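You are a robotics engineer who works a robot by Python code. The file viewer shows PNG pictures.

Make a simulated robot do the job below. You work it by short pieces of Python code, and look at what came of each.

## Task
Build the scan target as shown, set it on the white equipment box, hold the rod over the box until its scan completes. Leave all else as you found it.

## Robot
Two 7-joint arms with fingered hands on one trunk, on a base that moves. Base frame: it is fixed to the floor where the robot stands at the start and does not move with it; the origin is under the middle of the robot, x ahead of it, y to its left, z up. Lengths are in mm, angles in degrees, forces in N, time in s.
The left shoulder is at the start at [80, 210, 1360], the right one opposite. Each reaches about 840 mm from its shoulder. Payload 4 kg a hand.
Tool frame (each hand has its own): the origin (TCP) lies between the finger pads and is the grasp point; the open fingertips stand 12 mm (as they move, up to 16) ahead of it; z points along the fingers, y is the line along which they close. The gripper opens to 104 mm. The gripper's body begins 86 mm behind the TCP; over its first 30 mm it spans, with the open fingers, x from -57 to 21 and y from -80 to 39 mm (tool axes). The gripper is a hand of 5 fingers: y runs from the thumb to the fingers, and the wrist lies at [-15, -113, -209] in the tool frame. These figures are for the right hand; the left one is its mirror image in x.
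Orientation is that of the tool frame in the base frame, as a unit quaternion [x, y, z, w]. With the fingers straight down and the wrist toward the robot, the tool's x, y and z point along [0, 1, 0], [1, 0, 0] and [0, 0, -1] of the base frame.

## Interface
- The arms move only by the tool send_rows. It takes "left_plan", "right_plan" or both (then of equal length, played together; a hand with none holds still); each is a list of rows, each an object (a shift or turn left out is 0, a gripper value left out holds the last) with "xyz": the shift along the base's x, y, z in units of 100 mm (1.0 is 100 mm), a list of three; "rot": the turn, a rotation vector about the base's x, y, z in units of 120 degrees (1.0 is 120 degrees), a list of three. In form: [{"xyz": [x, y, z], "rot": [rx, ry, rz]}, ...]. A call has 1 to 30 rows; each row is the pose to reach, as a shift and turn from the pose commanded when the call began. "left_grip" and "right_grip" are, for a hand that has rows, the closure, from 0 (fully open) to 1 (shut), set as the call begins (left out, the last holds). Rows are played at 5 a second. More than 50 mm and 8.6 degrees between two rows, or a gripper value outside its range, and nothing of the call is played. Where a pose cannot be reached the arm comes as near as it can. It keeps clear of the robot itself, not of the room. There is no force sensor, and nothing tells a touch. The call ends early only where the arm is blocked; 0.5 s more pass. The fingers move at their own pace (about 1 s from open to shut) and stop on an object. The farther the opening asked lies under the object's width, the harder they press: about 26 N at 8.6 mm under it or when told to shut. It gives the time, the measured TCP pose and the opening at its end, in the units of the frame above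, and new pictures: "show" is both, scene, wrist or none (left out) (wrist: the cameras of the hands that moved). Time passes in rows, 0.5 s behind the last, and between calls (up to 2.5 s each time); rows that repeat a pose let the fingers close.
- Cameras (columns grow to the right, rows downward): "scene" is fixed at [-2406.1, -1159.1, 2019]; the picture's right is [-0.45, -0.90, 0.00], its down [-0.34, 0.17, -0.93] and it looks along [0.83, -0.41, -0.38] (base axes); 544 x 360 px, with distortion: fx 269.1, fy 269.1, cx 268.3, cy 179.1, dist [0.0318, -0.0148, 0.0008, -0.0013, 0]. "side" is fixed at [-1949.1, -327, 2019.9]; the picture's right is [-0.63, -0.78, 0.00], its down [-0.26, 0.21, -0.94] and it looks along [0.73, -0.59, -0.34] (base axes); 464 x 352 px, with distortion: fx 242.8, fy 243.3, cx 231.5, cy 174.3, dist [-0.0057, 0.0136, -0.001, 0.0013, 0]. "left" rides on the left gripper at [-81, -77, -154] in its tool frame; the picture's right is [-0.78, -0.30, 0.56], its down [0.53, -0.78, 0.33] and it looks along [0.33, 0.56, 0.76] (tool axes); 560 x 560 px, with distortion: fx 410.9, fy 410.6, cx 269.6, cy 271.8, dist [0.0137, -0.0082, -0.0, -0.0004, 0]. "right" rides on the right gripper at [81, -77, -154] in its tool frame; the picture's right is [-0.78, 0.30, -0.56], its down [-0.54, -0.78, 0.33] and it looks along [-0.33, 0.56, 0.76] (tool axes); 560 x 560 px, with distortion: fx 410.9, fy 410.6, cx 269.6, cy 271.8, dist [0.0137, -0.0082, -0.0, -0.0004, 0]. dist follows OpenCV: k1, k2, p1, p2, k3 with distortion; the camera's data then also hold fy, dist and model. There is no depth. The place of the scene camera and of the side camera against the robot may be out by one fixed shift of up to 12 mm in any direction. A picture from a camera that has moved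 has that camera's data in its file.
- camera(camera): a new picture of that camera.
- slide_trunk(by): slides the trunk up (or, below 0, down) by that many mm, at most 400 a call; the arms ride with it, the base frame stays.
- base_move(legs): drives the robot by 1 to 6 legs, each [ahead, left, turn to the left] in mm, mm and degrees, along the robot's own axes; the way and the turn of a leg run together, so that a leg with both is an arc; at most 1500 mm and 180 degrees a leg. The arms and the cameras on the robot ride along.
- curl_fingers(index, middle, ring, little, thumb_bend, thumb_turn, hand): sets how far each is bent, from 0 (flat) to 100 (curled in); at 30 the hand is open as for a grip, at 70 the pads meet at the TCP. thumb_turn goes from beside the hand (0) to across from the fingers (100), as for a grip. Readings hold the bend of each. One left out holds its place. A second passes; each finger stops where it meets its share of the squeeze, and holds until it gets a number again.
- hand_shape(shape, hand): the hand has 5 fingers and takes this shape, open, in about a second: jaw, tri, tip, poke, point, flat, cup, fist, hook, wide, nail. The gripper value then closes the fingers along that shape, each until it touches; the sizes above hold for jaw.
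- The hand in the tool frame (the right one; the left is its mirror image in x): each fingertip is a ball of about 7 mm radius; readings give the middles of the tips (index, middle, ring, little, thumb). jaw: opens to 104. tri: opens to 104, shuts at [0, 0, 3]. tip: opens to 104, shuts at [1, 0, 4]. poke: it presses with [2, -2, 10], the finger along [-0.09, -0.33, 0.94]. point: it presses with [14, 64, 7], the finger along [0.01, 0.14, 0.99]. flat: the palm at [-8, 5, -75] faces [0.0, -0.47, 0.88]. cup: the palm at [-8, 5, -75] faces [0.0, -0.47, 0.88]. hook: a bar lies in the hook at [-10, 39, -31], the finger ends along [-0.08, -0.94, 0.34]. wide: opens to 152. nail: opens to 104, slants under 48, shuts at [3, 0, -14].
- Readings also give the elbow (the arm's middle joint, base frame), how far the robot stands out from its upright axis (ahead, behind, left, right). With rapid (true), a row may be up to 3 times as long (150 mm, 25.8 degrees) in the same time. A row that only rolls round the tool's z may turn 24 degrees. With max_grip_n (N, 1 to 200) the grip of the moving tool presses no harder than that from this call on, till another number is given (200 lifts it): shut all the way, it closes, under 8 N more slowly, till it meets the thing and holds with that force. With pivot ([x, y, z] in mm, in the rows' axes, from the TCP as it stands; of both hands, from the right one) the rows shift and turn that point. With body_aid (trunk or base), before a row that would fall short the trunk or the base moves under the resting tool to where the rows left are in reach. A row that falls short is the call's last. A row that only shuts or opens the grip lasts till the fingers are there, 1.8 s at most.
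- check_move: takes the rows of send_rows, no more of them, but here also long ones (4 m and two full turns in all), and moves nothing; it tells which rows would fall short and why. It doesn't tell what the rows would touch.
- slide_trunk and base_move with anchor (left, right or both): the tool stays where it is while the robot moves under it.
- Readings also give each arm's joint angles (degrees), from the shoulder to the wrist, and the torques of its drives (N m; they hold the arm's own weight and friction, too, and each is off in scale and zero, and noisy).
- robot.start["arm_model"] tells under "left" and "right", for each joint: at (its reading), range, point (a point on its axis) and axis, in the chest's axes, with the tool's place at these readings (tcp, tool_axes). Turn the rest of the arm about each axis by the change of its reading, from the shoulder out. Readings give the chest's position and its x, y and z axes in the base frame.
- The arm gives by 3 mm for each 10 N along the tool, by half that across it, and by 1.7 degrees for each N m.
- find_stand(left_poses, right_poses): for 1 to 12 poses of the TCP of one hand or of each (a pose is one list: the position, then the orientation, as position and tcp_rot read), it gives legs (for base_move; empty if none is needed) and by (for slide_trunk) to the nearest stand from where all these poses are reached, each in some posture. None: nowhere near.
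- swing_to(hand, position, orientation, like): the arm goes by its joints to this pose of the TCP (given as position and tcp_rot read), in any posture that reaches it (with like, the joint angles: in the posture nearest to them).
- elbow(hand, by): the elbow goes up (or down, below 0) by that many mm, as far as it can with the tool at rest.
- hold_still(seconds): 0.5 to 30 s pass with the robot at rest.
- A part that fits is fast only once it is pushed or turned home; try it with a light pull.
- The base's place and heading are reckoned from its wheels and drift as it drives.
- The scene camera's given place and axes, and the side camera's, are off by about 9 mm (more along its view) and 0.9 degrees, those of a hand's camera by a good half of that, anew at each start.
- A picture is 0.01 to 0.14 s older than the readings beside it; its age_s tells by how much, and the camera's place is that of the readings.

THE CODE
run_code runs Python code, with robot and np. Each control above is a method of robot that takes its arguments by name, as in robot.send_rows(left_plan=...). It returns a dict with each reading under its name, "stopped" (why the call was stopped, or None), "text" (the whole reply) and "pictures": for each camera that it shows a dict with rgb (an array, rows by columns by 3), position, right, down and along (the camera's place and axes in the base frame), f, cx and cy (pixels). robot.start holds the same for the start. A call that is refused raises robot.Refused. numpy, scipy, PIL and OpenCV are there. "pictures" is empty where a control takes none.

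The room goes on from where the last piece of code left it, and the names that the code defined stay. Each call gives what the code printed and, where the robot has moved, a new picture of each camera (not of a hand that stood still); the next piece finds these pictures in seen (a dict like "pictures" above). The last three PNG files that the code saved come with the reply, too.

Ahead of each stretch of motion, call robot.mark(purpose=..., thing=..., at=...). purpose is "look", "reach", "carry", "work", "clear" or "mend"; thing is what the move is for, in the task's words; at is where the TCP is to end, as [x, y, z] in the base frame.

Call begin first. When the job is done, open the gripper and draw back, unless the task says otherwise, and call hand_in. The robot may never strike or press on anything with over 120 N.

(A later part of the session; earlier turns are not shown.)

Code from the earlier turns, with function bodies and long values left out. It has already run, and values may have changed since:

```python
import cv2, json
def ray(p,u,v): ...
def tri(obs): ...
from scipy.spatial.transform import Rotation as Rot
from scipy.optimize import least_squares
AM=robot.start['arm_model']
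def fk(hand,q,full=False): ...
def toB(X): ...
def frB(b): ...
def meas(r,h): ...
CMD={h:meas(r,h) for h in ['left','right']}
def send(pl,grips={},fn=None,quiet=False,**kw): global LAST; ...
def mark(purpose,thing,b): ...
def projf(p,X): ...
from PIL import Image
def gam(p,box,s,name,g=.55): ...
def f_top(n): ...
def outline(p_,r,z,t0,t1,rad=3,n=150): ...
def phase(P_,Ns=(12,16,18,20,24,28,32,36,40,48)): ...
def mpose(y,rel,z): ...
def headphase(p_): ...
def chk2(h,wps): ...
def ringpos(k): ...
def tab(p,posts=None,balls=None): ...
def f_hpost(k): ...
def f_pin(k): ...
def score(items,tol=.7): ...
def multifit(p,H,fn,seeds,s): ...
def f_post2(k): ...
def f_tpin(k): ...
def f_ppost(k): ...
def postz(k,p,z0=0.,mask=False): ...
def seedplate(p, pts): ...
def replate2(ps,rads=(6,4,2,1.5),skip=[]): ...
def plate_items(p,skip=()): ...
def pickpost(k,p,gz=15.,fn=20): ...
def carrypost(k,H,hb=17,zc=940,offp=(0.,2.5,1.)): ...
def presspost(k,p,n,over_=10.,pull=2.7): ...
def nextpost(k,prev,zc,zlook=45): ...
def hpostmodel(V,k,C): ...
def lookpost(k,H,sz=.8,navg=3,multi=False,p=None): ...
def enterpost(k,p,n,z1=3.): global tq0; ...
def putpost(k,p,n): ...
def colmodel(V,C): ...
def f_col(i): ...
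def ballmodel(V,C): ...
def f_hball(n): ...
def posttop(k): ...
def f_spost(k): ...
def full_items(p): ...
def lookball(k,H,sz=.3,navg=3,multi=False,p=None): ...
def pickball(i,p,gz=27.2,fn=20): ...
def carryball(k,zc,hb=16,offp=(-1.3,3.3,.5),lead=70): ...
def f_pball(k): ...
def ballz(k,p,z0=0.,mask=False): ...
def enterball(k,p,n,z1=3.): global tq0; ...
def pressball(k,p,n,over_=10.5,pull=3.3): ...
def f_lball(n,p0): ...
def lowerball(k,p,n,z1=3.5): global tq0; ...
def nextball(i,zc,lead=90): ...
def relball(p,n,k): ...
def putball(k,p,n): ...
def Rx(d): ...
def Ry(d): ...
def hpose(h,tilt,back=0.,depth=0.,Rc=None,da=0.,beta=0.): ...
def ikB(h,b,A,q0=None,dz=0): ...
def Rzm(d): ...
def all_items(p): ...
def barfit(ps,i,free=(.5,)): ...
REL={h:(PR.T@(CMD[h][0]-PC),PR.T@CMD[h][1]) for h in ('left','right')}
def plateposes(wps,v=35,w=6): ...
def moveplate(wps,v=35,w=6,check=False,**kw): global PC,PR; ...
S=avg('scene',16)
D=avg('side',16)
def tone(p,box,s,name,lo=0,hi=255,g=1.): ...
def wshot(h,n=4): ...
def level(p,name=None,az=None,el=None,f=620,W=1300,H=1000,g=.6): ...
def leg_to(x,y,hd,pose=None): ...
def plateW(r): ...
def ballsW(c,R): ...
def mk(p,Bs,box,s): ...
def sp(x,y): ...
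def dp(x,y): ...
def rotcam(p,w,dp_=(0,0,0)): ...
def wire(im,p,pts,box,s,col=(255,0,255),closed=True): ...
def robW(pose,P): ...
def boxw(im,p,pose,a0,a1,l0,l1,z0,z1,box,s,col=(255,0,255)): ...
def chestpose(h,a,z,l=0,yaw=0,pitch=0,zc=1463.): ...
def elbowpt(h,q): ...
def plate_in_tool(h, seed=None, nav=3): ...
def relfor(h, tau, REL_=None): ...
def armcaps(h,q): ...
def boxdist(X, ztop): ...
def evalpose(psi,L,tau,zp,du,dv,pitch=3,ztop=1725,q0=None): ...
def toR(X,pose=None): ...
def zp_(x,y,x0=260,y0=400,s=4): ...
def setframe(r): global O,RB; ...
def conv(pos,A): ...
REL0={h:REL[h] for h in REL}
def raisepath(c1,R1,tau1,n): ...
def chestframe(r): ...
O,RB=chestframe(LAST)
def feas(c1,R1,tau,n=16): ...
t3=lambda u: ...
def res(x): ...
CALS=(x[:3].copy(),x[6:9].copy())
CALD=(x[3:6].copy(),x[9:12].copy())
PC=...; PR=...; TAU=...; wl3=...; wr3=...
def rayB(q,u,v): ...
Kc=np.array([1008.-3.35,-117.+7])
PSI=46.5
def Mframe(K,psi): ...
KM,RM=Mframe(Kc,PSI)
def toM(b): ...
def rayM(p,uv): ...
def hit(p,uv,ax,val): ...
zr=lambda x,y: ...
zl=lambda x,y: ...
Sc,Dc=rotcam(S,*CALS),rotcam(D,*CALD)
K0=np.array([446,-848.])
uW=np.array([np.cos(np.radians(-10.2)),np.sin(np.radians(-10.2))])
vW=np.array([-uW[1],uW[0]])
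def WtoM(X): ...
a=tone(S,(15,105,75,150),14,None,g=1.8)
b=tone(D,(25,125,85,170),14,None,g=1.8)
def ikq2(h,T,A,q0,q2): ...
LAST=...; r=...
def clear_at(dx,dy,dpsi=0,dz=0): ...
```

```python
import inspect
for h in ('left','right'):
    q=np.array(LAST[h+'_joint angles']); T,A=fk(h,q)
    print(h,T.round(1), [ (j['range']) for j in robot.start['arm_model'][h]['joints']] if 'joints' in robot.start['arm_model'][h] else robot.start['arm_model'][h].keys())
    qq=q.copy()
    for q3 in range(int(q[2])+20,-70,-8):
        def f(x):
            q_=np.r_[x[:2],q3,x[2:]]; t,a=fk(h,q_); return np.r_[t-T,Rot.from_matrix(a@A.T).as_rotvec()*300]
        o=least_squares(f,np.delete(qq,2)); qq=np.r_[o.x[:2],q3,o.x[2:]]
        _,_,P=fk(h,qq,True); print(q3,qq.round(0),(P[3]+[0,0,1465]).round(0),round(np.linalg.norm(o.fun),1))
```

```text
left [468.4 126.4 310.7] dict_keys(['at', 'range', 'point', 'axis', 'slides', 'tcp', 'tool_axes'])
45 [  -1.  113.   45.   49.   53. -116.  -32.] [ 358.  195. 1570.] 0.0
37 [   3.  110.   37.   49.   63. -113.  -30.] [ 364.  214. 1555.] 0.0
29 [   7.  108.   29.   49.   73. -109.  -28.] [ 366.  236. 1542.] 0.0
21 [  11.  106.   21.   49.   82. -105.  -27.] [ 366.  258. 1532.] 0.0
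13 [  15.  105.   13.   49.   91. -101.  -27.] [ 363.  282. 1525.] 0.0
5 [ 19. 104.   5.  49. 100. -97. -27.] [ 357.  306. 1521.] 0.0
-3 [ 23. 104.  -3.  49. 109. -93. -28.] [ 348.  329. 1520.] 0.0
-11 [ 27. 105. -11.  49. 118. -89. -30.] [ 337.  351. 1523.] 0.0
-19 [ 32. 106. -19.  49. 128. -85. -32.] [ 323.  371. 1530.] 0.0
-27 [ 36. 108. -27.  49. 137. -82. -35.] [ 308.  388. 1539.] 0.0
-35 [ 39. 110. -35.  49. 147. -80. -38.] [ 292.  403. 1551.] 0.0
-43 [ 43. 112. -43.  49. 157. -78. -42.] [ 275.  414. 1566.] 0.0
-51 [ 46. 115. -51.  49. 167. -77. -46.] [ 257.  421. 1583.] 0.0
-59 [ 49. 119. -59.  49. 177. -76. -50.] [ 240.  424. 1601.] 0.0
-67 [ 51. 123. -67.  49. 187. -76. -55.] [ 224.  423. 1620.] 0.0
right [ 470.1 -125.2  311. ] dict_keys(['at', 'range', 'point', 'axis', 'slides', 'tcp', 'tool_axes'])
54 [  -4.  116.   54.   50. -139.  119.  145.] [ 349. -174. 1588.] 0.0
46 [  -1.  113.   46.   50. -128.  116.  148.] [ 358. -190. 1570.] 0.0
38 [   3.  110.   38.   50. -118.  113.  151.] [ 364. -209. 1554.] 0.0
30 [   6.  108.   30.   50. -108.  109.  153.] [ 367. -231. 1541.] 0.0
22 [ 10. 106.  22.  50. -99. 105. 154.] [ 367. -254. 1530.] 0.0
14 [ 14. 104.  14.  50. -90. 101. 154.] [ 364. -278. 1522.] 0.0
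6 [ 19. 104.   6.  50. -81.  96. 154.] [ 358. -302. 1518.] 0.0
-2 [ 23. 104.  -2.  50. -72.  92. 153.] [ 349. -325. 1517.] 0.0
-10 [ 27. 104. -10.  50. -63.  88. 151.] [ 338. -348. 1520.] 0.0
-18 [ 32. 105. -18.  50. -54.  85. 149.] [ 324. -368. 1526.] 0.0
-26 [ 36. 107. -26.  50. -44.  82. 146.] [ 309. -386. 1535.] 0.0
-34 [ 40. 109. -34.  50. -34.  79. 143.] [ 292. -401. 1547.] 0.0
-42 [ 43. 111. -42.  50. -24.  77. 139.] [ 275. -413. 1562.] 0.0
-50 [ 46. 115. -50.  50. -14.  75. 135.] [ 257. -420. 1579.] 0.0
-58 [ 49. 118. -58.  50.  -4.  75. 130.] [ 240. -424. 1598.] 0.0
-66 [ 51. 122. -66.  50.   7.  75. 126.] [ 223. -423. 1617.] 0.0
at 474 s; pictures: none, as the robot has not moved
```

```python
print(AM['left']['range'],AM['right']['range'])
from PIL import Image
a=robot.camera(camera='scene')['pictures']['scene']['rgb']; b=robot.camera(camera='side')['pictures']['side']['rgb']
Image.fromarray(a).resize((1360,900),Image.LANCZOS).save('a.png'); Image.fromarray(b).resize((1160,880),Image.LANCZOS).save('b.png')
l=robot.camera(camera='left')['pictures']['left']['rgb']; r_=robot.camera(camera='right')['pictures']['right']['rgb']
Image.fromarray(np.hstack([l,r_])).save('c.png')
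```

```text
[[-107.0, 107.0], [-66.0, 124.0], [-147.0, 147.0], [2.0, 147.0], [-164.0, 164.0], [-115.0, 115.0], [-172.0, 172.0]] [[-107.0, 107.0], [-66.0, 124.0], [-147.0, 147.0], [2.0, 147.0], [-164.0, 164.0], [-115.0, 115.0], [-172.0, 172.0]]
at 474 s; pictures: a.png, b.png, c.png
```

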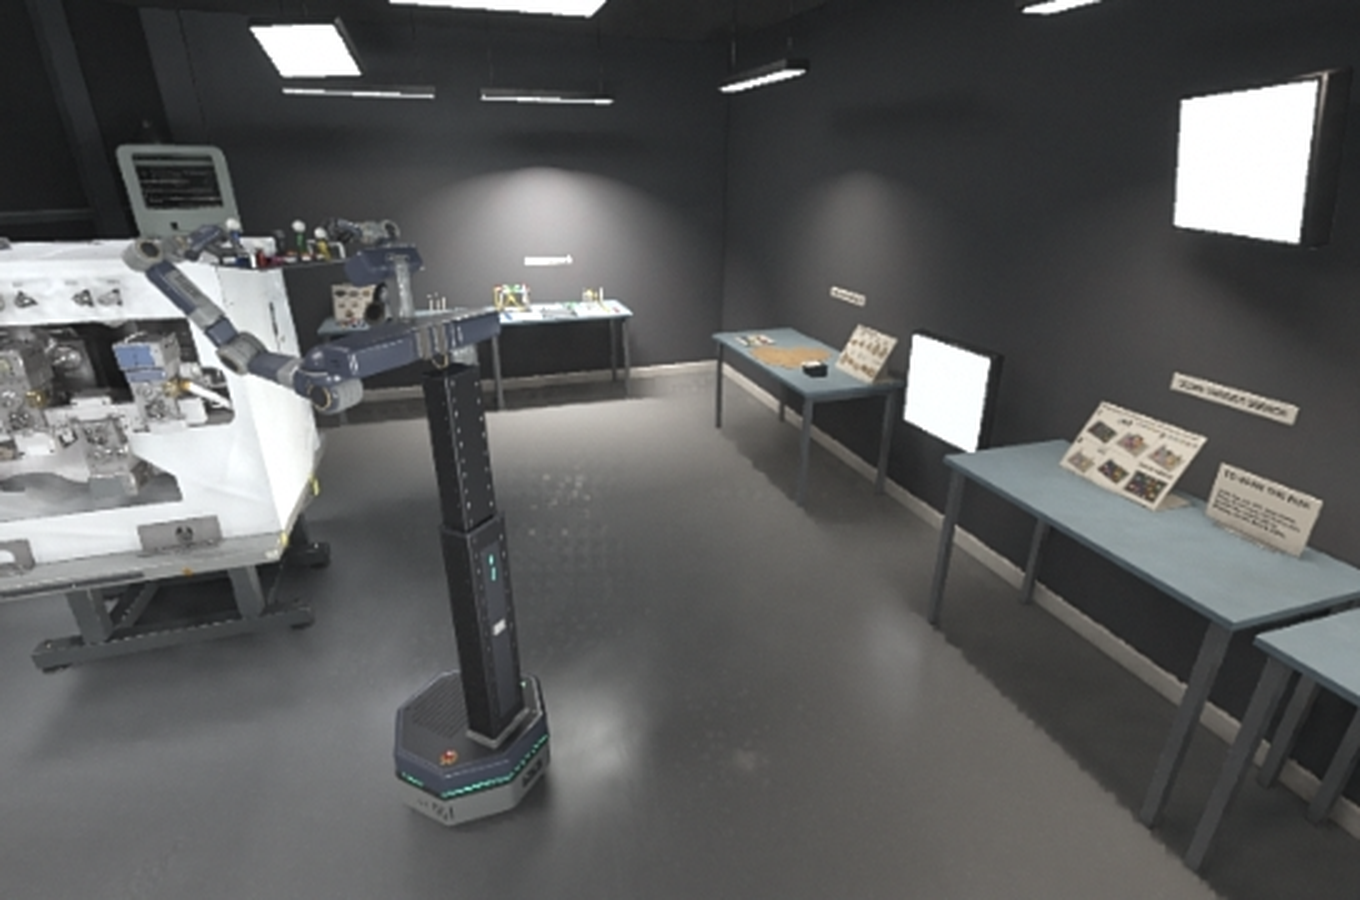

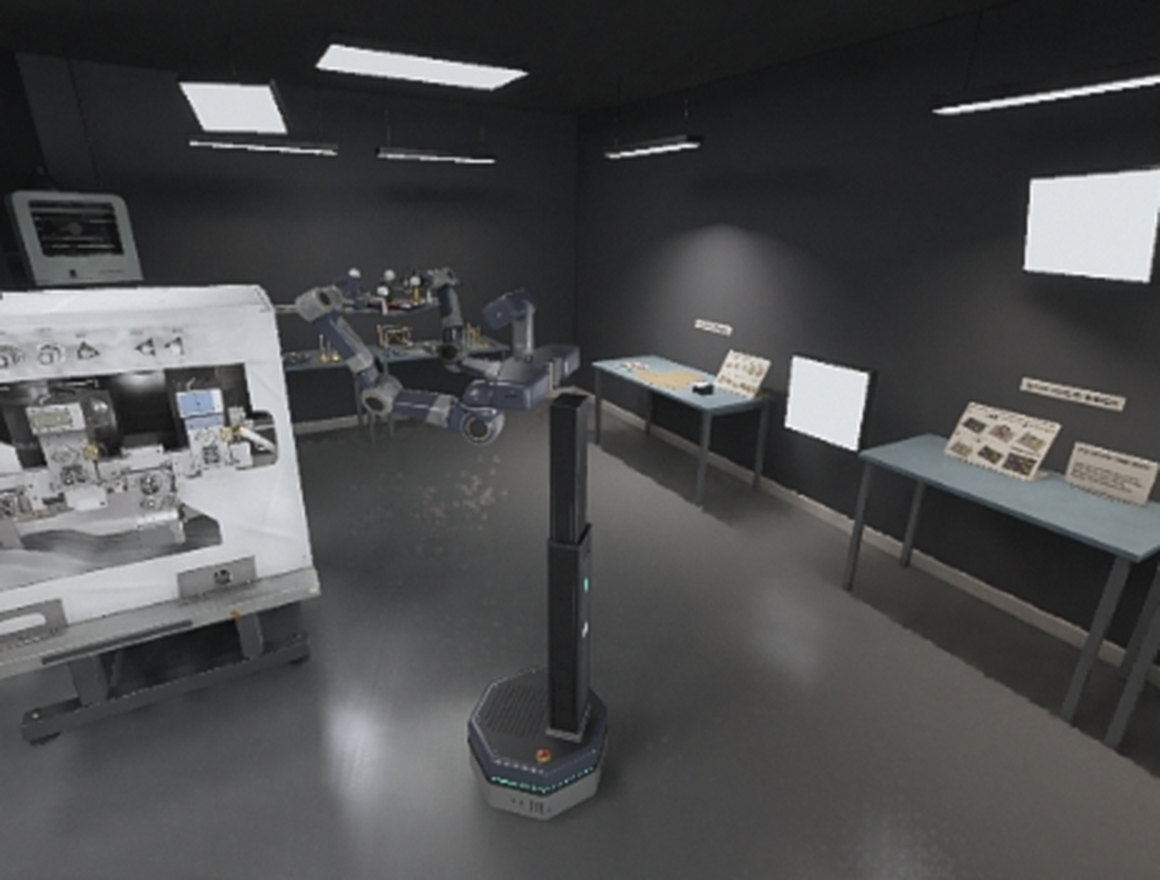

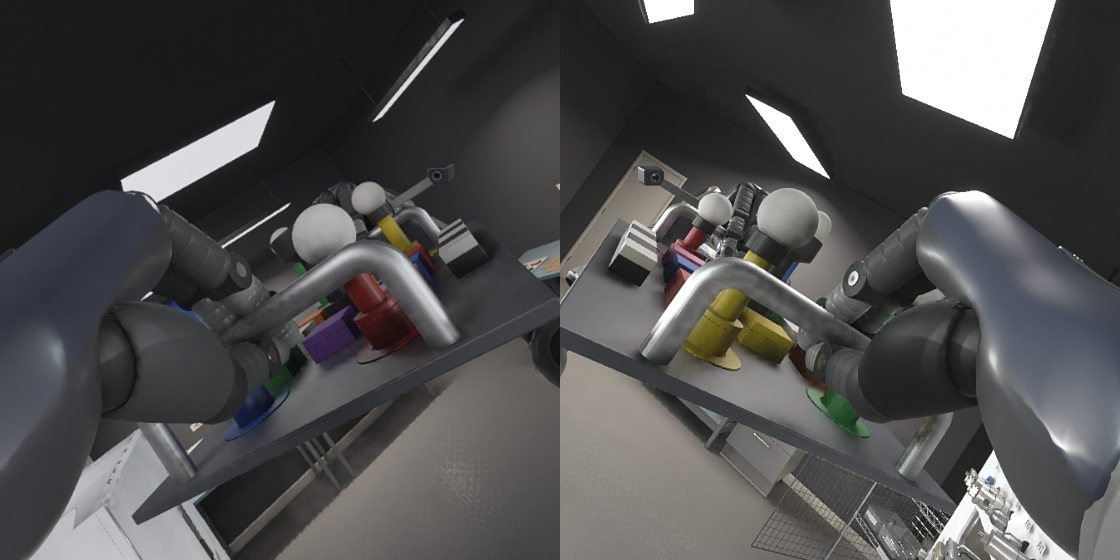

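```python
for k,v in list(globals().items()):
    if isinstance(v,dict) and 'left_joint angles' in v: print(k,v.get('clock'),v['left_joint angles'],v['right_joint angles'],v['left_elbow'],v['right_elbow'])
t=feas(PC+[0,0,-1],PR,57,n=4); print(t)
r_=robot.check_move(left_plan=[{'xyz':[0,0,0]}]*3,right_plan=[{'xyz':[0,0,0]}]*3); print({k:v for k,v in r_.items() if k!='text'}.keys()); print(r_['text'][:600])
```

```text
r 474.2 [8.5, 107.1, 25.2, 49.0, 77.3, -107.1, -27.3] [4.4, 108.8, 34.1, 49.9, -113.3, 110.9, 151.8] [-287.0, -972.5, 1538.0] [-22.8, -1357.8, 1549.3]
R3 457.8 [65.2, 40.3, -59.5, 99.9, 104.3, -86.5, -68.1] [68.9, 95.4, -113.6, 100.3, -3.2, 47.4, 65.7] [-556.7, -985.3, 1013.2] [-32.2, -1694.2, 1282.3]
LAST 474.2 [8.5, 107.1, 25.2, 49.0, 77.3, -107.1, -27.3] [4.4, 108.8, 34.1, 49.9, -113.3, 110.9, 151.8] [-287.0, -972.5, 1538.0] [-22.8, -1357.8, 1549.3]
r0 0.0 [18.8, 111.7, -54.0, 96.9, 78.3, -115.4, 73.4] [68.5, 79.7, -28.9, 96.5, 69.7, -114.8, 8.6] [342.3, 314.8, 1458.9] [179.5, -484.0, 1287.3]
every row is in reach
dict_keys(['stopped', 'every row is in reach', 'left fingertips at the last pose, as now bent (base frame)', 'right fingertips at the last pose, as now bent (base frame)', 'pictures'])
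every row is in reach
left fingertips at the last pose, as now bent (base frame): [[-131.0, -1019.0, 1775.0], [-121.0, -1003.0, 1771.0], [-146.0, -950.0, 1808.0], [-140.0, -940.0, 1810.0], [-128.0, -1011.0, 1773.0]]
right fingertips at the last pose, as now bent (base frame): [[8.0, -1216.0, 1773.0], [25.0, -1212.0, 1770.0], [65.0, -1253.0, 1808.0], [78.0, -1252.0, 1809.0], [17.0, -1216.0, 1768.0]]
at 474 s; pictures: scene, side
```

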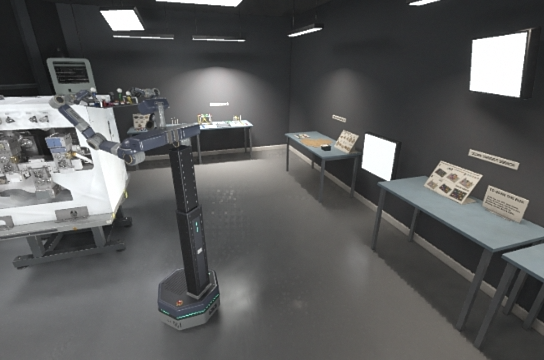

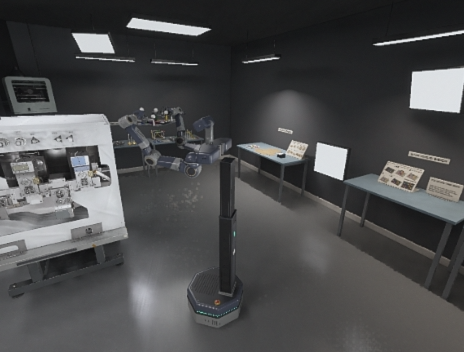

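```python
def swiv(h,q3,q=None,TA=None):
    q=np.array(LAST[h+'_joint angles'] if q is None else q,float); T,A=TA or fk(h,q); qq=q.copy()
    for s in np.linspace(q[2],q3,8)[1:]:
        def f(x):
            q_=np.r_[x[:2],s,x[2:]]; t,a=fk(h,q_); return np.r_[t-T,Rot.from_matrix(a@A.T).as_rotvec()*300]
        o=least_squares(f,np.delete(qq,2)); qq=np.r_[o.x[:2],s,o.x[2:]]
    return qq
for h in ('left','right'):
    q=np.array(LAST[h+'_joint angles']); T,A=fk(h,q)
    for a,b in ((q[2],-38),(q[2],0),(0,-20),(-20,-38)):
        qa,qb=swiv(h,a),swiv(h,b); t,A2=fk(h,(qa+qb)/2); print(h,a,b,(t-T).round(1),Rot.from_matrix(A2@A.T).as_rotvec(degrees=True).round(1))
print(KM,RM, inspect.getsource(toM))
```

```text
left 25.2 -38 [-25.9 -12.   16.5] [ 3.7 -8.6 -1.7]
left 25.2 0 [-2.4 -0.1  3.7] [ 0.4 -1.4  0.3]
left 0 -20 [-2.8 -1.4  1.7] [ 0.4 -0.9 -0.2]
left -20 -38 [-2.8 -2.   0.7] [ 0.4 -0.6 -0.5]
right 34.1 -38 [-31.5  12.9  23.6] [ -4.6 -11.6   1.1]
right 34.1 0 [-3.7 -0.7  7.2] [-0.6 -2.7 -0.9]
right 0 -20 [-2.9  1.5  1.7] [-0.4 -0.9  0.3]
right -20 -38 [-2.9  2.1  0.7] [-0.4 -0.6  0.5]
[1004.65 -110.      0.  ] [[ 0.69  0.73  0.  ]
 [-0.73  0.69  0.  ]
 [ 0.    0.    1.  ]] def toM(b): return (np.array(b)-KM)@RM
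at 474 s; pictures: none, as the robot has not moved
```

```python
def qfor(h,c,tau,q3):
    t,A=relfor(h,tau,REL0); T=np.array(c)+PR@t; A=PR@A
    q=np.array(LAST[h+'_joint angles'],float); T0,A0=fk(h,q)
    # carry the small offset between command and joint model
    T1=T0+(T-CMD[h][0]); A1=A@CMD[h][1].T@A0
    return swiv(h,q3,q,(T1,A1))
def clr(qs,uc,vc,psi,dz=0,pc=(477,-1)):
    # plate centre at (uc,vc); robot turned psi left of the present heading
    out={}
    for h in qs:
        L=[]
        for a,b,r_ in armcaps(h,qs[h]):
            P=np.linspace(a,b,24)-[pc[0],pc[1],0]; X=(P@Rzm(psi).T)@RM+[uc,vc,1465+dz]
            d=boxdist(X,1693).min()-r_
            dl=np.linalg.norm(np.c_[np.maximum(np.maximum(-X[:,0],X[:,0]-25),0),np.maximum(45-X[:,1],0),np.maximum(X[:,2]-1712,0)],axis=1).min()-r_
            dv=min(np.linalg.norm(X-np.array([uu,vv,1602]),axis=1).min() for vv,uu in ((315,-65),(335,-65),(315,-40),(400,-45),(545,-40)))-r_-22
            L.append((round(d),round(dl),round(dv)))
        out[h]=L
    return out
for tau,zc in ((57,1734),(54,1730),(52,1722)):
    qs={h:qfor(h,[475,0,zc],tau,-17) for h in ('left','right')}
    print(tau,zc,{h:(qs[h].round(),(fk(h,qs[h],True)[2][[3,5]]+[0,0,1465]).round().tolist()) for h in qs})
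    for psi,uc,vc in ((0,205,200),(8,208,182),(14,210,172)):
        o=clr(qs,uc,vc,psi,1690-zc); print('  ',psi,'L',o['left']); print('      R',[x[0] for x in o['right']])
print(feas([475,0,1730],PR,54,6)); print(feas([475,0,1726],PR,53,6));print(feas([475,0,1722],PR,52,6))
```

```text
57 1734 {'left': (array([ 31., 106., -17.,  49., 125., -86., -31.]), [[327.0, 366.0, 1528.0], [460.0, 364.0, 1797.0]]), 'right': (array([ 31., 105., -17.,  50., -55.,  85., 149.]), [[326.0, -366.0, 1525.0], [458.0, -363.0, 1795.0]])}
   0 L [(110, 110, 78), (37, 31, 3), (25, 7, 89), (65, 55, 94), (18, 11, 115), (11, 1, 106)]
      R [105, 29, 23, 61, 18, 11]
   8 L [(123, 123, 92), (62, 57, 3), (28, 9, 91), (74, 65, 104), (18, 1, 110), (11, -7, 100)]
      R [98, 12, 20, 58, 18, 11]
   14 L [(120, 121, 114), (77, 73, 20), (30, 11, 90), (78, 70, 123), (18, -1, 114), (11, -8, 104)]
      R [84, -6, 16, 51, 18, 11]
54 1730 {'left': (array([ 30., 107., -17.,  47., 124., -89., -32.]), [[326.0, 363.0, 1536.0], [459.0, 362.0, 1805.0]]), 'right': (array([ 31., 106., -17.,  48., -56.,  88., 149.]), [[325.0, -363.0, 1533.0], [458.0, -362.0, 1803.0]])}
   0 L [(108, 108, 68), (41, 34, 4), (33, 14, 100), (69, 58, 102), (20, 13, 118), (15, 3, 109)]
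      R [104, 32, 31, 65, 20, 15]
   8 L [(121, 121, 83), (65, 59, 6), (35, 16, 101), (78, 68, 112), (20, 4, 113), (15, -4, 103)]
      R [97, 16, 30, 63, 20, 15]
   14 L [(119, 121, 107), (79, 74, 23), (36, 17, 100), (82, 72, 130), (20, 3, 117), (15, -4, 107)]
      R [83, -2, 27, 56, 20, 15]
52 1722 {'left': (array([ 30., 107., -17.,  47., 123., -91., -32.]), [[327.0, 363.0, 1536.0], [459.0, 361.0, 1805.0]]), 'right': (array([ 31., 106., -17.,  48., -57.,  90., 149.]), [[326.0, -363.0, 1533.0], [458.0, -360.0, 1803.0]])}
   0 L [(108, 108, 62), (43, 36, 4), (38, 19, 106), (72, 61, 108), (20, 15, 120), (18, 5, 111)]
      R [104, 34, 36, 68, 20, 17]
   8 L [(121, 121, 78), (66, 61, 7), (39, 20, 107), (81, 70, 117), (20, 7, 115), (18, -1, 105)]
      R [96, 19, 36, 66, 20, 17]
   14 L [(119, 120, 102), (80, 76, 26), (39, 20, 106), (84, 74, 135), (20, 5, 119), (18, -1, 110)]
      R [83, 1, 34, 60, 20, 17]
every row is in reach
every row is in reach
every row is in reach
at 474 s; pictures: scene, side
```

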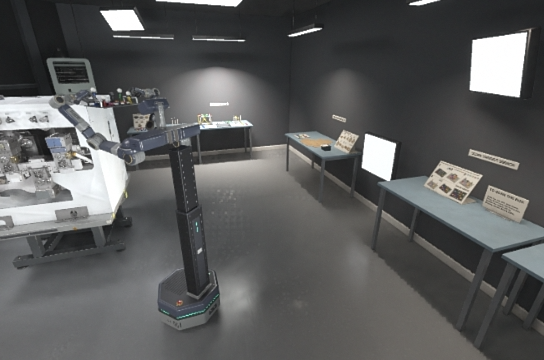

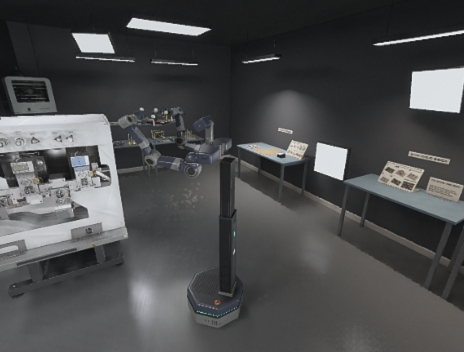

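```python
for L,zc,tau in ((500,1730,58),(515,1728,60),(525,1728,60),(535,1728,60),(545,1728,62)):
    print(L,zc,tau,feas([L,0,zc],PR,tau,12)[:300])
for L,tau,zc in ((525,60,1728),(525,52,1690),(535,53,1690)):
  for q3 in (0,-17):
    qs={h:qfor(h,[L,0,zc],tau,q3) for h in ('left','right')}
    print(L,tau,zc,q3,{h:(qs[h].round(),(fk(h,qs[h],True)[2][[3,5]]+[0,0,1465]).round().tolist()) for h in ['left']})
    for psi,uc,vc in ((0,208,200),(4,208,195)):
        o=clr(qs,uc,vc,psi,0,(L+2,-1)); print('  ',psi,'L',o['left'],' R',[x[0] for x in o['right']])
```

```text
500 1730 58 every row is in reach
515 1728 60 every row is in reach
525 1728 60 every row is in reach
535 1728 60 every row is in reach
545 1728 62 every row is in reach
525 60 1728 0 {'left': (array([ 19., 106.,   0.,  37., 105., -93., -38.]), [[354.0, 309.0, 1528.0], [510.0, 364.0, 1779.0]])}
   0 L [(81, 81, 29), (39, 34, -22), (54, 35, 116), (83, 69, 124), (52, 40, 146), (45, 30, 137)]  R [82, 34, 51, 81, 52, 45]
   4 L [(86, 86, 43), (52, 47, -14), (57, 38, 115), (88, 75, 125), (52, 36, 141), (45, 28, 132)]  R [79, 24, 48, 78, 52, 45]
525 60 1728 -17 {'left': (array([ 26., 107., -17.,  37., 124., -88., -40.]), [[338.0, 344.0, 1534.0], [510.0, 364.0, 1779.0]])}
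   0 L [(118, 118, 51), (47, 40, 3), (54, 35, 116), (83, 69, 124), (52, 40, 146), (45, 30, 137)]  R [119, 42, 51, 81, 52, 45]
   4 L [(124, 124, 64), (60, 53, 10), (57, 38, 115), (88, 75, 125), (52, 36, 141), (45, 28, 132)]  R [114, 31, 48, 78, 52, 45]
525 52 1690 0 {'left': (array([ 19., 104.,   0.,  39., 100., -99., -38.]), [[356.0, 308.0, 1520.0], [509.0, 361.0, 1773.0]])}
   0 L [(79, 79, 33), (35, 31, -26), (38, 19, 106), (70, 58, 108), (20, 17, 122), (18, 7, 113)]  R [80, 31, 36, 68, 20, 17]
   4 L [(84, 84, 46), (49, 44, -17), (39, 20, 106), (76, 65, 109), (20, 11, 116), (18, 1, 107)]  R [77, 20, 36, 65, 20, 17]
525 52 1690 -17 {'left': (array([ 26., 105., -17.,  39., 118., -93., -41.]), [[339.0, 345.0, 1526.0], [509.0, 361.0, 1773.0]])}
   0 L [(117, 117, 55), (43, 36, 0), (38, 19, 106), (70, 58, 108), (20, 17, 122), (18, 7, 113)]  R [118, 38, 36, 68, 20, 17]
   4 L [(124, 124, 67), (56, 50, 7), (39, 20, 106), (76, 65, 109), (20, 11, 116), (18, 1, 107)]  R [114, 28, 36, 65, 20, 17]
535 53 1690 0 {'left': (array([ 19., 105.,   0.,  36., 100., -99., -41.]), [[356.0, 306.0, 1523.0], [519.0, 362.0, 1769.0]])}
   0 L [(84, 84, 37), (36, 31, -22), (36, 17, 103), (68, 57, 105), (20, 16, 121), (17, 6, 112)]  R [86, 31, 34, 67, 20, 16]
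   4 L [(89, 89, 52), (49, 45, -14), (36, 17, 103), (74, 63, 107), (20, 10, 115), (17, 0, 106)]  R [83, 21, 33, 63, 20, 16]
535 53 1690 -17 {'left': (array([ 25., 106., -17.,  36., 118., -93., -43.]), [[341.0, 341.0, 1529.0], [519.0, 362.0, 1769.0]])}
   0 L [(120, 120, 57), (43, 35, 0), (36, 17, 103), (68, 57, 105), (20, 16, 121), (17, 6, 112)]  R [121, 38, 34, 67, 20, 16]
   4 L [(126, 126, 70), (56, 49, 8), (36, 17, 103), (74, 63, 107), (20, 10, 115), (17, 0, 106)]  R [118, 27, 33, 63, 20, 16]
at 474 s; pictures: scene, side
```

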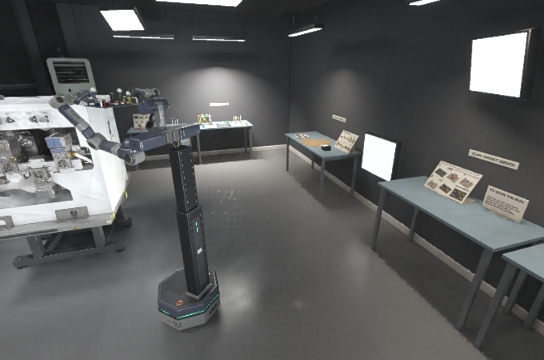

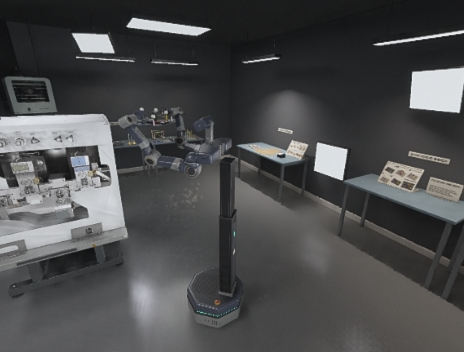

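```python
c1=np.array([480.,0,1727]); pl_=raisepath(c1,PR,59.5,8)
mark('mend','scan target: bring the elbows back outward before setting it on the box',c1)
r=send(pl_); PC=c1; TAU=59.5; REL={h:relfor(h,TAU,REL0) for h in REL0}
def elb(r):
    for h in ('left','right'): print(h,r[h+'_joint angles'],toB(np.array(r[h+'_elbow'])).round())
elb(r); print(r['clock'],r['chest position'])
```

```text
left at [ 479.   123.8 1767.7] err [-4.5 -3.4 -2.1] rot err [ 0.76  0.33 -0.69] open 0.0
right at [ 480.7 -125.6 1768. ] err [-2.5  7.  -0. ] rot err [ 0.26  0.5  -0.36] open 0.2
left [8.5, 103.9, 23.9, 51.4, 80.5, -104.8, -27.1] [ 367.  247. 1523.]
right [7.8, 103.6, 25.8, 52.7, -101.8, 104.9, 153.5] [ 371. -242. 1519.]
476.4 [-446.6, -1381.6, 1466.4]
at 476 s; pictures: scene, right, left, side
```

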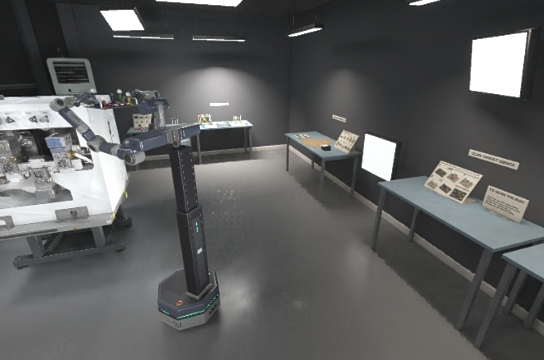

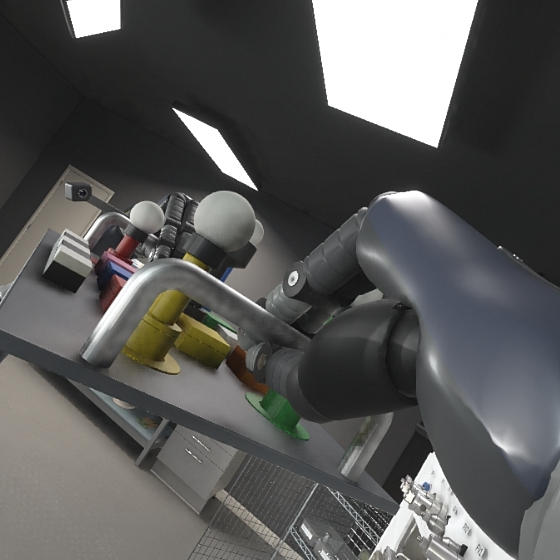

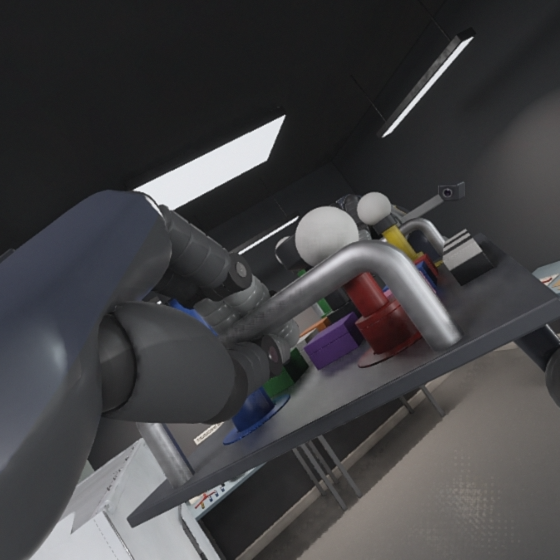

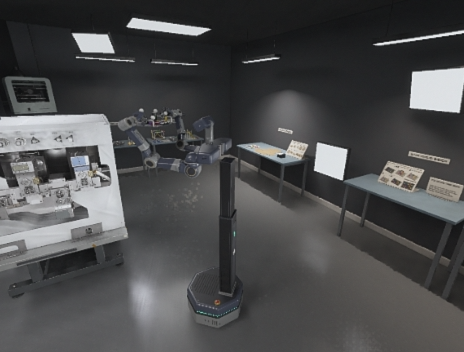

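```python
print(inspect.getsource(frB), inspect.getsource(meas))
def swing(h,q3):
    global LAST
    q=swiv(h,q3); p,A=CMD[h]
    r=robot.swing_to(hand=h,position=frB(p).tolist(),orientation=Rot.from_matrix(RB@A).as_quat().tolist(),like=q.tolist()); LAST=r
    pm,am=meas(r,h); print(h,'like',q.round(1),'got',r[h+'_joint angles'],'err',(pm-p).round(1),Rot.from_matrix(am@A.T).as_rotvec(degrees=True).round(1),r['clock'],r['stopped']); return r
h='left'; p,A=CMD[h]; print(frB(p),LAST['left_position'],Rot.from_matrix(RB@A).as_quat(),LAST['left_tcp_rot'])
```

```text
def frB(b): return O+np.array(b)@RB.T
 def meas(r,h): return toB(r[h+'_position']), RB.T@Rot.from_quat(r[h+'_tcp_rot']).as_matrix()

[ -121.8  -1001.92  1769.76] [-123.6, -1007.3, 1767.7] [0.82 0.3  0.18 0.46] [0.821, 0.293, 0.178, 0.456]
at 476 s; pictures: none, as the robot has not moved
```

```python
r=swing('left',5); elb(r)
```

```text
left like [ 18.5 101.4   5.   51.4 101.6 -94.7 -27.3] got [19.3, 101.6, 3.8, 50.5, 102.6, -93.6, -28.1] err [-0.1 -1.9  0.8] [ 0.1  0.3 -0.2] 477.7 None
left [19.3, 101.6, 3.8, 50.5, 102.6, -93.6, -28.1] [ 355.  308. 1508.]
right [7.7, 103.6, 25.7, 52.8, -101.9, 104.9, 153.5] [ 370. -239. 1520.]
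at 478 s; pictures: scene, left, side
```

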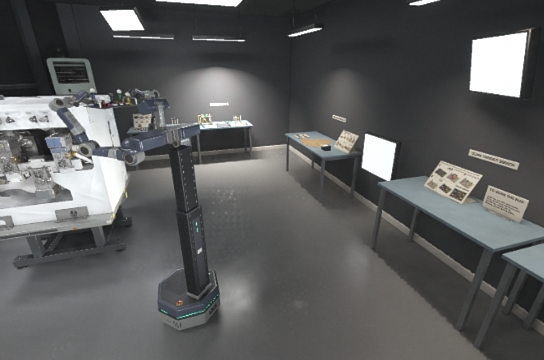

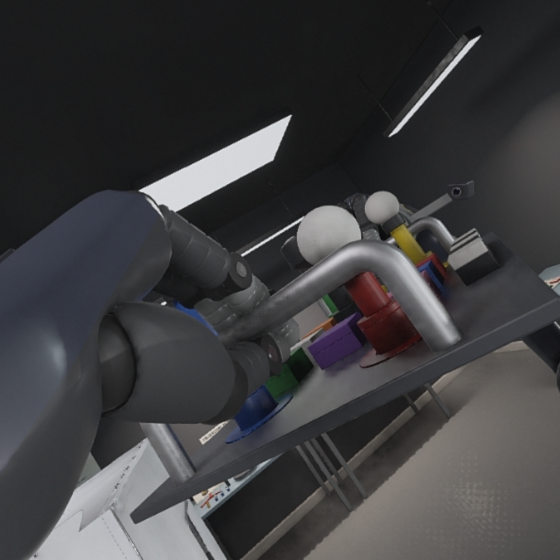

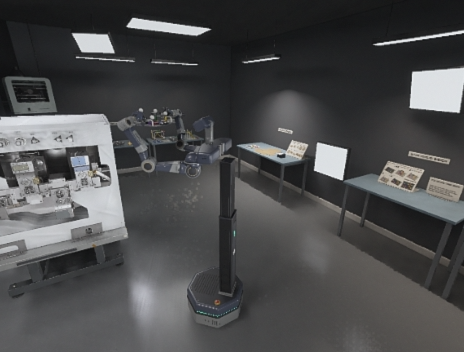

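```python
for h,q3 in (('left',-15),('left',-33),('right',5),('right',-14),('right',-31)):
    r=swing(h,q3)
    if r['stopped'] or abs(r[h+'_joint angles'][2]-q3)>5: break
elb(r)
for h in CMD: pm,am=meas(r,h); print(h,(pm-CMD[h][0]).round(1),r[h+'_opening'],r[h+'_joint torques'])
```

```text
left like [ 29.2 102.6 -15.   50.5 123.5 -84.6 -31.9] got [29.2, 102.5, -14.6, 50.8, 123.0, -84.7, -31.8] err [-1.4 -0.7  0.8] [ 0.2 -0.1 -0.1] 478.9 None
Traceback (most recent call last):
  File "code174", line 2, in <module>
    r=swing(h,q3)
  File "code172", line 5, in swing
    r=robot.swing_to(hand=h,position=frB(p).tolist(),orientation=Rot.from_matrix(RB@A).as_quat().tolist(),like=q.tolist()); LAST=r
Refused: it found no way there; nothing moved
at 479 s; pictures: scene, side
```

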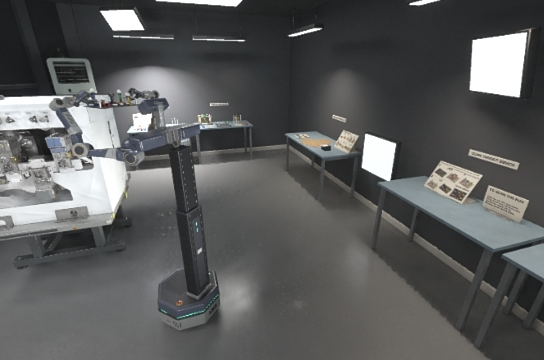

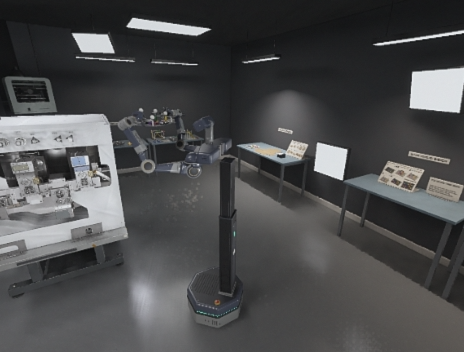

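```python
for q3 in (-31,-29,-27,-25,-23,-21,-19):
    try:
        r=swing('left',q3); break
    except robot.Refused as e: print(q3,e,swiv('left',q3).round(1))
elb(LAST)
```

```text
-31 it found no way there; nothing moved [ 37.5 105.9 -31.   50.8 142.3 -78.3 -37.8]
-29 it found no way there; nothing moved [ 36.5 105.3 -29.   50.8 139.9 -79.  -36.9]
-27 it found no way there; nothing moved [ 35.5 104.8 -27.   50.8 137.5 -79.7 -36.1]
-25 it found no way there; nothing moved [ 34.5 104.4 -25.   50.8 135.1 -80.4 -35.3]
left like [ 33.5 103.9 -23.   50.8 132.7 -81.2 -34.6] got [31.3, 103.0, -18.6, 50.9, 127.6, -82.8, -33.1] err [-1.5 -0.9  0.5] [ 0.1 -0.1  0. ] 479.7 None
left [31.3, 103.0, -18.6, 50.9, 127.6, -82.8, -33.1] [ 326.  373. 1517.]
right [7.7, 103.6, 25.7, 52.8, -101.9, 104.9, 153.5] [ 370. -239. 1520.]
at 480 s; pictures: scene, side
```

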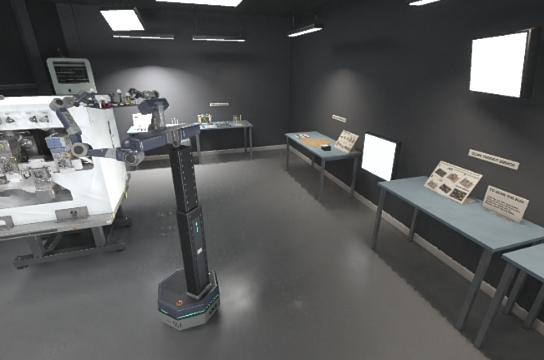

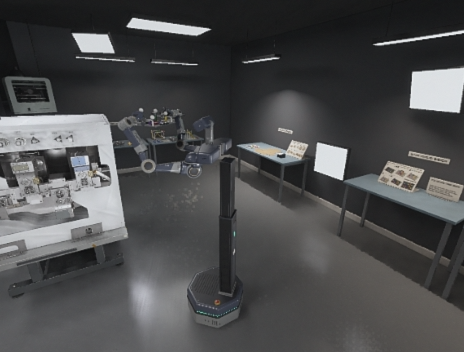

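```python
def arm_at(h,c,gam,tau,lim=108.):
    t,A=relfor(h,tau,REL0); Rp=Rzm(gam)@PR; T=np.array(c)+Rp@t; A=Rp@A
    q=np.array(LAST[h+'_joint angles'],float); T0,A0=fk(h,q); pm,am=meas(LAST,h)
    T1=T0+(T-pm); A1=A@am.T@A0
    q0=np.array([31,103,-18,51,127,-83,-33.]) if h=='left' else np.array([31,103,-18,51,-53,83,148.])
    def f(x):
        t_,a=fk(h,x); return np.r_[t_-T1,Rot.from_matrix(a@A1.T).as_rotvec()*300,(x[1]+0.15*x[0]-lim)*5]
    o=least_squares(f,q0); return o.x,np.linalg.norm(o.fun)
def evalcfg(L,yo,gam,psi,show=False):
    th=np.radians(46.5+psi+gam)   # angle between plate x and u
    eu=105*abs(np.cos(th))+150*abs(np.sin(th)); ev=105*abs(np.sin(th))+150*abs(np.cos(th)); uc=eu+25; vc=ev+3; res=[]
    for zc,tau in ((1727,59.5),(1690,54)):
        key=(L,yo,gam,zc)
        if key not in QC: QC[key]={h:arm_at(h,[L,yo,zc],gam,tau) for h in ('left','right')}
        qs={h:QC[key][h][0] for h in QC[key]}; bad=max(QC[key][h][1] for h in qs)
        o=clr(qs,uc,vc,psi,0,(L+2,yo-1)); res.append((min(o['left'][1]),o['left'][0][2],o['right'][1][0],round(bad)))
        if show: print(zc,{h:qs[h].round() for h in qs},o)
    K_=np.array([L,yo,0])+(RM@[-uc,-vc,0])@Rzm(psi)
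    return res,round(uc),round(vc),K_[:2].round()
QC={}; T_=[]
for L in (480,505,530):
  for yo in (-40,0,40):
    for gam in (-10,0,10):
      for psi in range(-15,21,3):
        res,uc,vc,K_=evalcfg(L,yo,gam,psi)
        if max(res[0][3],res[1][3])<3: T_.append((min(res[0][0],res[1][0],res[0][2],res[1][2]),L,yo,gam,psi,res,uc,vc,K_.tolist()))
T_.sort(key=lambda x:-x[0])
for t in T_[:12]: print(t)
print()
for t in T_:
    if t[1:4]==(480,0,0): print(t)
```

```text
(27, 480, -40, 0, 6, [(27, 93, 32, 0), (34, 116, 35, 0)], 208, 178, [213.0, 17.0])
(24, 480, -40, 0, 0, [(24, 82, 52, 0), (33, 104, 55, 0)], 206, 182, [206.0, -16.0])
(23, 480, -40, 0, 3, [(23, 87, 42, 0), (32, 110, 45, 0)], 207, 180, [208.0, 1.0])
(22, 480, -40, 0, 9, [(34, 101, 22, 0), (40, 124, 25, 0)], 208, 174, [218.0, 33.0])
(20, 480, -40, 0, -3, [(20, 79, 62, 0), (27, 102, 64, 0)], 204, 184, [205.0, -33.0])
(20, 480, 0, 0, 9, [(20, 86, 29, 0), (31, 111, 27, 0)], 208, 174, [218.0, 73.0])
(18, 480, 0, 0, 12, [(30, 99, 19, 0), (39, 124, 18, 0)], 208, 171, [226.0, 88.0])
(17, 505, 0, 0, 12, [(23, 92, 17, 0), (36, 120, 17, 0)], 208, 171, [251.0, 88.0])
(14, 480, -40, 0, -6, [(14, 80, 71, 0), (18, 101, 74, 0)], 202, 185, [206.0, -50.0])
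(14, 480, 40, 0, 12, [(14, 82, 23, 0), (28, 112, 19, 0)], 208, 171, [226.0, 128.0])
(13, 480, 0, 0, 6, [(13, 75, 40, 0), (24, 101, 37, 0)], 208, 178, [213.0, 57.0])
(12, 480, -40, 0, 12, [(42, 112, 12, 0), (47, 135, 15, 0)], 208, 171, [226.0, 48.0])

(20, 480, 0, 0, 9, [(20, 86, 29, 0), (31, 111, 27, 0)], 208, 174, [218.0, 73.0])
(18, 480, 0, 0, 12, [(30, 99, 19, 0), (39, 124, 18, 0)], 208, 171, [226.0, 88.0])
(13, 480, 0, 0, 6, [(13, 75, 40, 0), (24, 101, 37, 0)], 208, 178, [213.0, 57.0])
(7, 480, 0, 0, -3, [(7, 58, 70, 0), (18, 84, 67, 0)], 204, 184, [205.0, 7.0])
(7, 480, 0, 0, 3, [(7, 68, 50, 0), (19, 94, 47, 0)], 207, 180, [208.0, 41.0])
(7, 480, 0, 0, 15, [(43, 115, 9, 0), (50, 139, 7, 0)], 207, 167, [235.0, 102.0])
(5, 480, 0, 0, 0, [(5, 63, 60, 0), (18, 88, 57, 0)], 206, 182, [206.0, 24.0])
(1, 480, 0, 0, -6, [(1, 57, 79, 0), (12, 82, 76, 0)], 202, 185, [206.0, -10.0])
(-3, 480, 0, 0, 18, [(59, 132, -2, 0), (64, 157, -3, 0)], 206, 162, [245.0, 116.0])
(-4, 480, 0, 0, -9, [(-4, 58, 89, 0), (7, 82, 86, 0)], 200, 186, [208.0, -26.0])
(-6, 480, 0, 0, -12, [(-6, 56, 98, 0), (-3, 81, 95, 0)], 196, 186, [213.0, -42.0])
(-13, 480, 0, 0, -15, [(-11, 52, 106, 0), (-13, 77, 104, 0)], 193, 186, [218.0, -58.0])
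at 480 s; pictures: none, as the robot has not moved
```

```python
r=swing('right',3)
for q3 in (-24,-22,-20,-18,-16,-14):
    try:
        r=swing('right',q3); break
    except robot.Refused as e: print(q3,e)
elb(LAST)
for h in CMD: pm,am=meas(r,h); print(h,(pm-CMD[h][0]).round(1),r[h+'_opening'],r[h+'_joint torques'])
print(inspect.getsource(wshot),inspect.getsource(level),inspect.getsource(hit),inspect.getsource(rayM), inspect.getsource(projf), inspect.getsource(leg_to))
```

```text
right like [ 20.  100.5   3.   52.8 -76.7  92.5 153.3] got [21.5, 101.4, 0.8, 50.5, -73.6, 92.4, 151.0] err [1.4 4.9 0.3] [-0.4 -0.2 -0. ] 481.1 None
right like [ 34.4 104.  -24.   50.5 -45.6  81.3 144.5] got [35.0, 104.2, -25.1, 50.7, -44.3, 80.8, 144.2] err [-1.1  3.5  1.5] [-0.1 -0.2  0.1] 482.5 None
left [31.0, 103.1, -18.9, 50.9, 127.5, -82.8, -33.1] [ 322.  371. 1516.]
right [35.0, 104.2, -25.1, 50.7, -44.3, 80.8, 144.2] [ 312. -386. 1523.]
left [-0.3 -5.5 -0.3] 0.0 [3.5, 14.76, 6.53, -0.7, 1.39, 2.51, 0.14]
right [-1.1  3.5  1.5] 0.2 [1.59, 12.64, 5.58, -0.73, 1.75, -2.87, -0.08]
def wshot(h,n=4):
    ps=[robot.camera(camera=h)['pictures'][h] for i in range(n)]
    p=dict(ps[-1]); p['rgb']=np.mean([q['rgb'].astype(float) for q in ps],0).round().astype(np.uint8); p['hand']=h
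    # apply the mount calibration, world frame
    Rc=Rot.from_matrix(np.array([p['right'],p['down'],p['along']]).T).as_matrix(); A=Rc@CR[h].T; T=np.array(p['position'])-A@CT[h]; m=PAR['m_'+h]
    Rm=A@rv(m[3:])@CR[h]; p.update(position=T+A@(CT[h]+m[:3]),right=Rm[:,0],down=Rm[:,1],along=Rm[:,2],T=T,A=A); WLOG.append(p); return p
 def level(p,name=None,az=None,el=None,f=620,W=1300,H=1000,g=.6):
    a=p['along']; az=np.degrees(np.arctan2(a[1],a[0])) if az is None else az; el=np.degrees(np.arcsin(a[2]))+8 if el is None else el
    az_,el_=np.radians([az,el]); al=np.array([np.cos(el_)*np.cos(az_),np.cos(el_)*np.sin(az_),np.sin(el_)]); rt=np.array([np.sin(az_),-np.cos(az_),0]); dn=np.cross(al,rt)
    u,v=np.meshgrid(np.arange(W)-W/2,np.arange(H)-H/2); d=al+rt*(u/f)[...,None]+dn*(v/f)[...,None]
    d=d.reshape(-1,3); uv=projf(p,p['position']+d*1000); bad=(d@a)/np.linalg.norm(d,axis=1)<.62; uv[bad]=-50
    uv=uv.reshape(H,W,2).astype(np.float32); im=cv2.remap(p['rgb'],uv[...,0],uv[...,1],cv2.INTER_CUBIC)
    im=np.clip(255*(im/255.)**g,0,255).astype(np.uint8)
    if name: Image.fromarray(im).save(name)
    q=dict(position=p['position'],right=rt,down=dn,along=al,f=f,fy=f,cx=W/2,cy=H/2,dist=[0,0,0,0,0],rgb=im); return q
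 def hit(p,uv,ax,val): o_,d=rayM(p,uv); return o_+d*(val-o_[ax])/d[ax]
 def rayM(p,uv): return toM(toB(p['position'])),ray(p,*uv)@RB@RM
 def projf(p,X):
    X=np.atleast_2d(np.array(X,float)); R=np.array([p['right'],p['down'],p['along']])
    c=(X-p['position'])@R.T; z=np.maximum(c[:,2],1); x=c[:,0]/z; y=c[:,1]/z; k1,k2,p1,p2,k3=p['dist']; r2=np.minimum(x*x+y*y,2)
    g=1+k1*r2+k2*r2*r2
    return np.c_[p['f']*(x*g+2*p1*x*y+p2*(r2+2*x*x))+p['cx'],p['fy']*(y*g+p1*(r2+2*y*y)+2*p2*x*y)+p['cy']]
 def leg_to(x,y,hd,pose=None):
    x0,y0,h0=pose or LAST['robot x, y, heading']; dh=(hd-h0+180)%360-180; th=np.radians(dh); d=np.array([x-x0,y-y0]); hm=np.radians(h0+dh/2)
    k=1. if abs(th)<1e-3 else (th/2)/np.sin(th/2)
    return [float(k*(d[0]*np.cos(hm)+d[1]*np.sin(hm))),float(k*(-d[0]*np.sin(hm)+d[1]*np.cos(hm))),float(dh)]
at 483 s; pictures: scene, right, side
```

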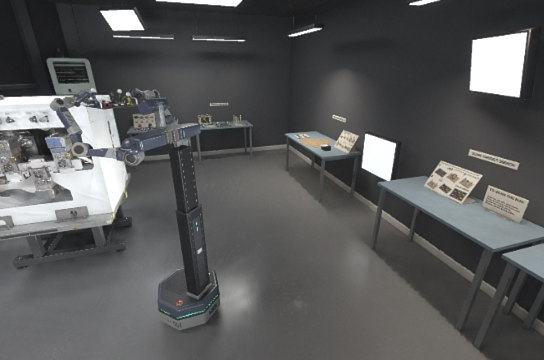

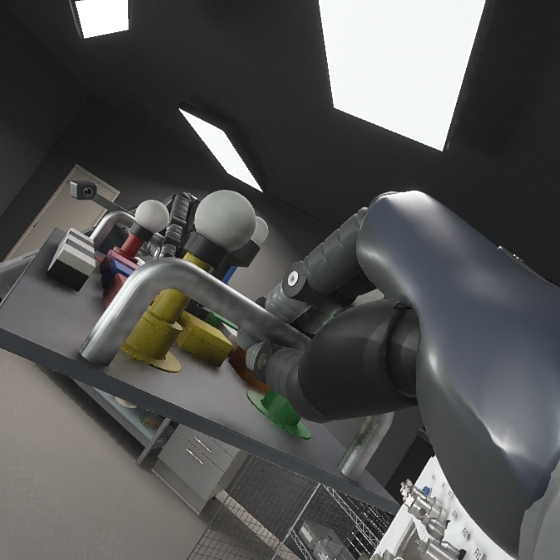

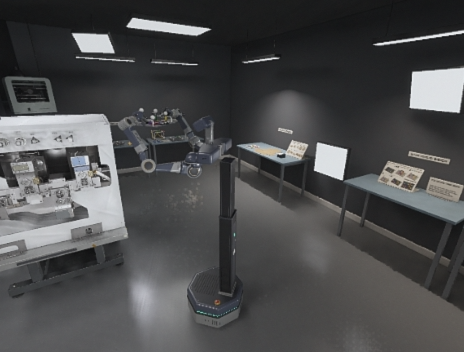

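```python
qs={h:np.array(LAST[h+'_joint angles']) for h in ('left','right')}
for psi in (8,10,12):
    th=np.radians(46.5+psi); eu=105*abs(np.cos(th))+150*abs(np.sin(th)); ev=105*abs(np.sin(th))+150*abs(np.cos(th)); uc=eu+25; vc=ev+3
    for dz in (0,-35): o=clr(qs,uc,vc,psi,dz,(482,-1)); print(psi,dz,round(uc),round(vc),'L',o['left'],'R',[x[0] for x in o['right']])
def MW(m): return frB(KM+np.array(m,float)@RM.T)
def overlay(q,name,scale=1):
    im=np.ascontiguousarray(q['rgb'].copy())
    E=[((0,0,1693),(0,1300,1693)),((0,0,1693),(870,0,1693)),((0,0,1693),(0,0,900)),((870,0,1693),(870,1300,1693)),((0,45,1712),(0,1300,1712))]
    for a,b in E:
        X=MW(np.linspace(a,b,60)); X=X[(X-q['position'])@q['along']>50]
        for u,v in projf(q,X): 
            if abs(u)<5000 and abs(v)<5000: cv2.circle(im,(int(round(u)),int(round(v))),1,(255,0,0),-1)
    for vv,uu in ((315,-65),(335,-65),(400,-45),(545,-40)):
        u,v=projf(q,MW([uu,vv,1602]))[0]
        if abs(u)<5000 and abs(v)<5000: cv2.circle(im,(int(u),int(v)),4,(0,200,0),1)
    Image.fromarray(im).save(name)
PL1=wshot('left'); PR1=wshot('right')
def toward(p,m,name,f=1100,W=1000,H=800,g=1.):
    d=MW(m)-p['position']; q=level(p,None,np.degrees(np.arctan2(d[1],d[0])),np.degrees(np.arcsin(d[2]/np.linalg.norm(d))),f,W,H,g); overlay(q,name); return q
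QL1=toward(PL1,[100,0,1660],'a.png',g=1.6); QR1=toward(PR1,[-50,500,1600],'b.png',f=1800,g=1.2)
```

```text
8 0 208 176 L [(129, 129, 78), (69, 63, 13), (59, 41, 118), (90, 78, 134), (53, 36, 143), (46, 28, 133)] R [129, 34, 52, 84, 53, 46]
8 -35 208 176 L [(129, 129, 100), (58, 52, 3), (25, 6, 84), (68, 60, 101), (18, 4, 113), (11, -6, 103)] R [129, 17, 18, 61, 18, 11]
10 0 208 173 L [(132, 132, 86), (74, 69, 19), (60, 42, 117), (92, 80, 139), (53, 35, 143), (46, 27, 133)] R [124, 27, 50, 81, 53, 46]
10 -35 208 173 L [(132, 132, 107), (64, 58, 7), (26, 7, 83), (71, 62, 107), (18, 2, 113), (11, -8, 103)] R [124, 11, 16, 57, 18, 11]
12 0 208 171 L [(131, 132, 95), (80, 75, 27), (61, 43, 117), (94, 82, 144), (53, 34, 144), (46, 27, 134)] R [118, 20, 48, 78, 53, 46]
12 -35 208 171 L [(131, 132, 115), (70, 64, 14), (27, 8, 83), (73, 65, 113), (18, 0, 114), (11, -8, 104)] R [118, 4, 14, 54, 18, 11]
at 483 s; pictures: a.png, b.png
```

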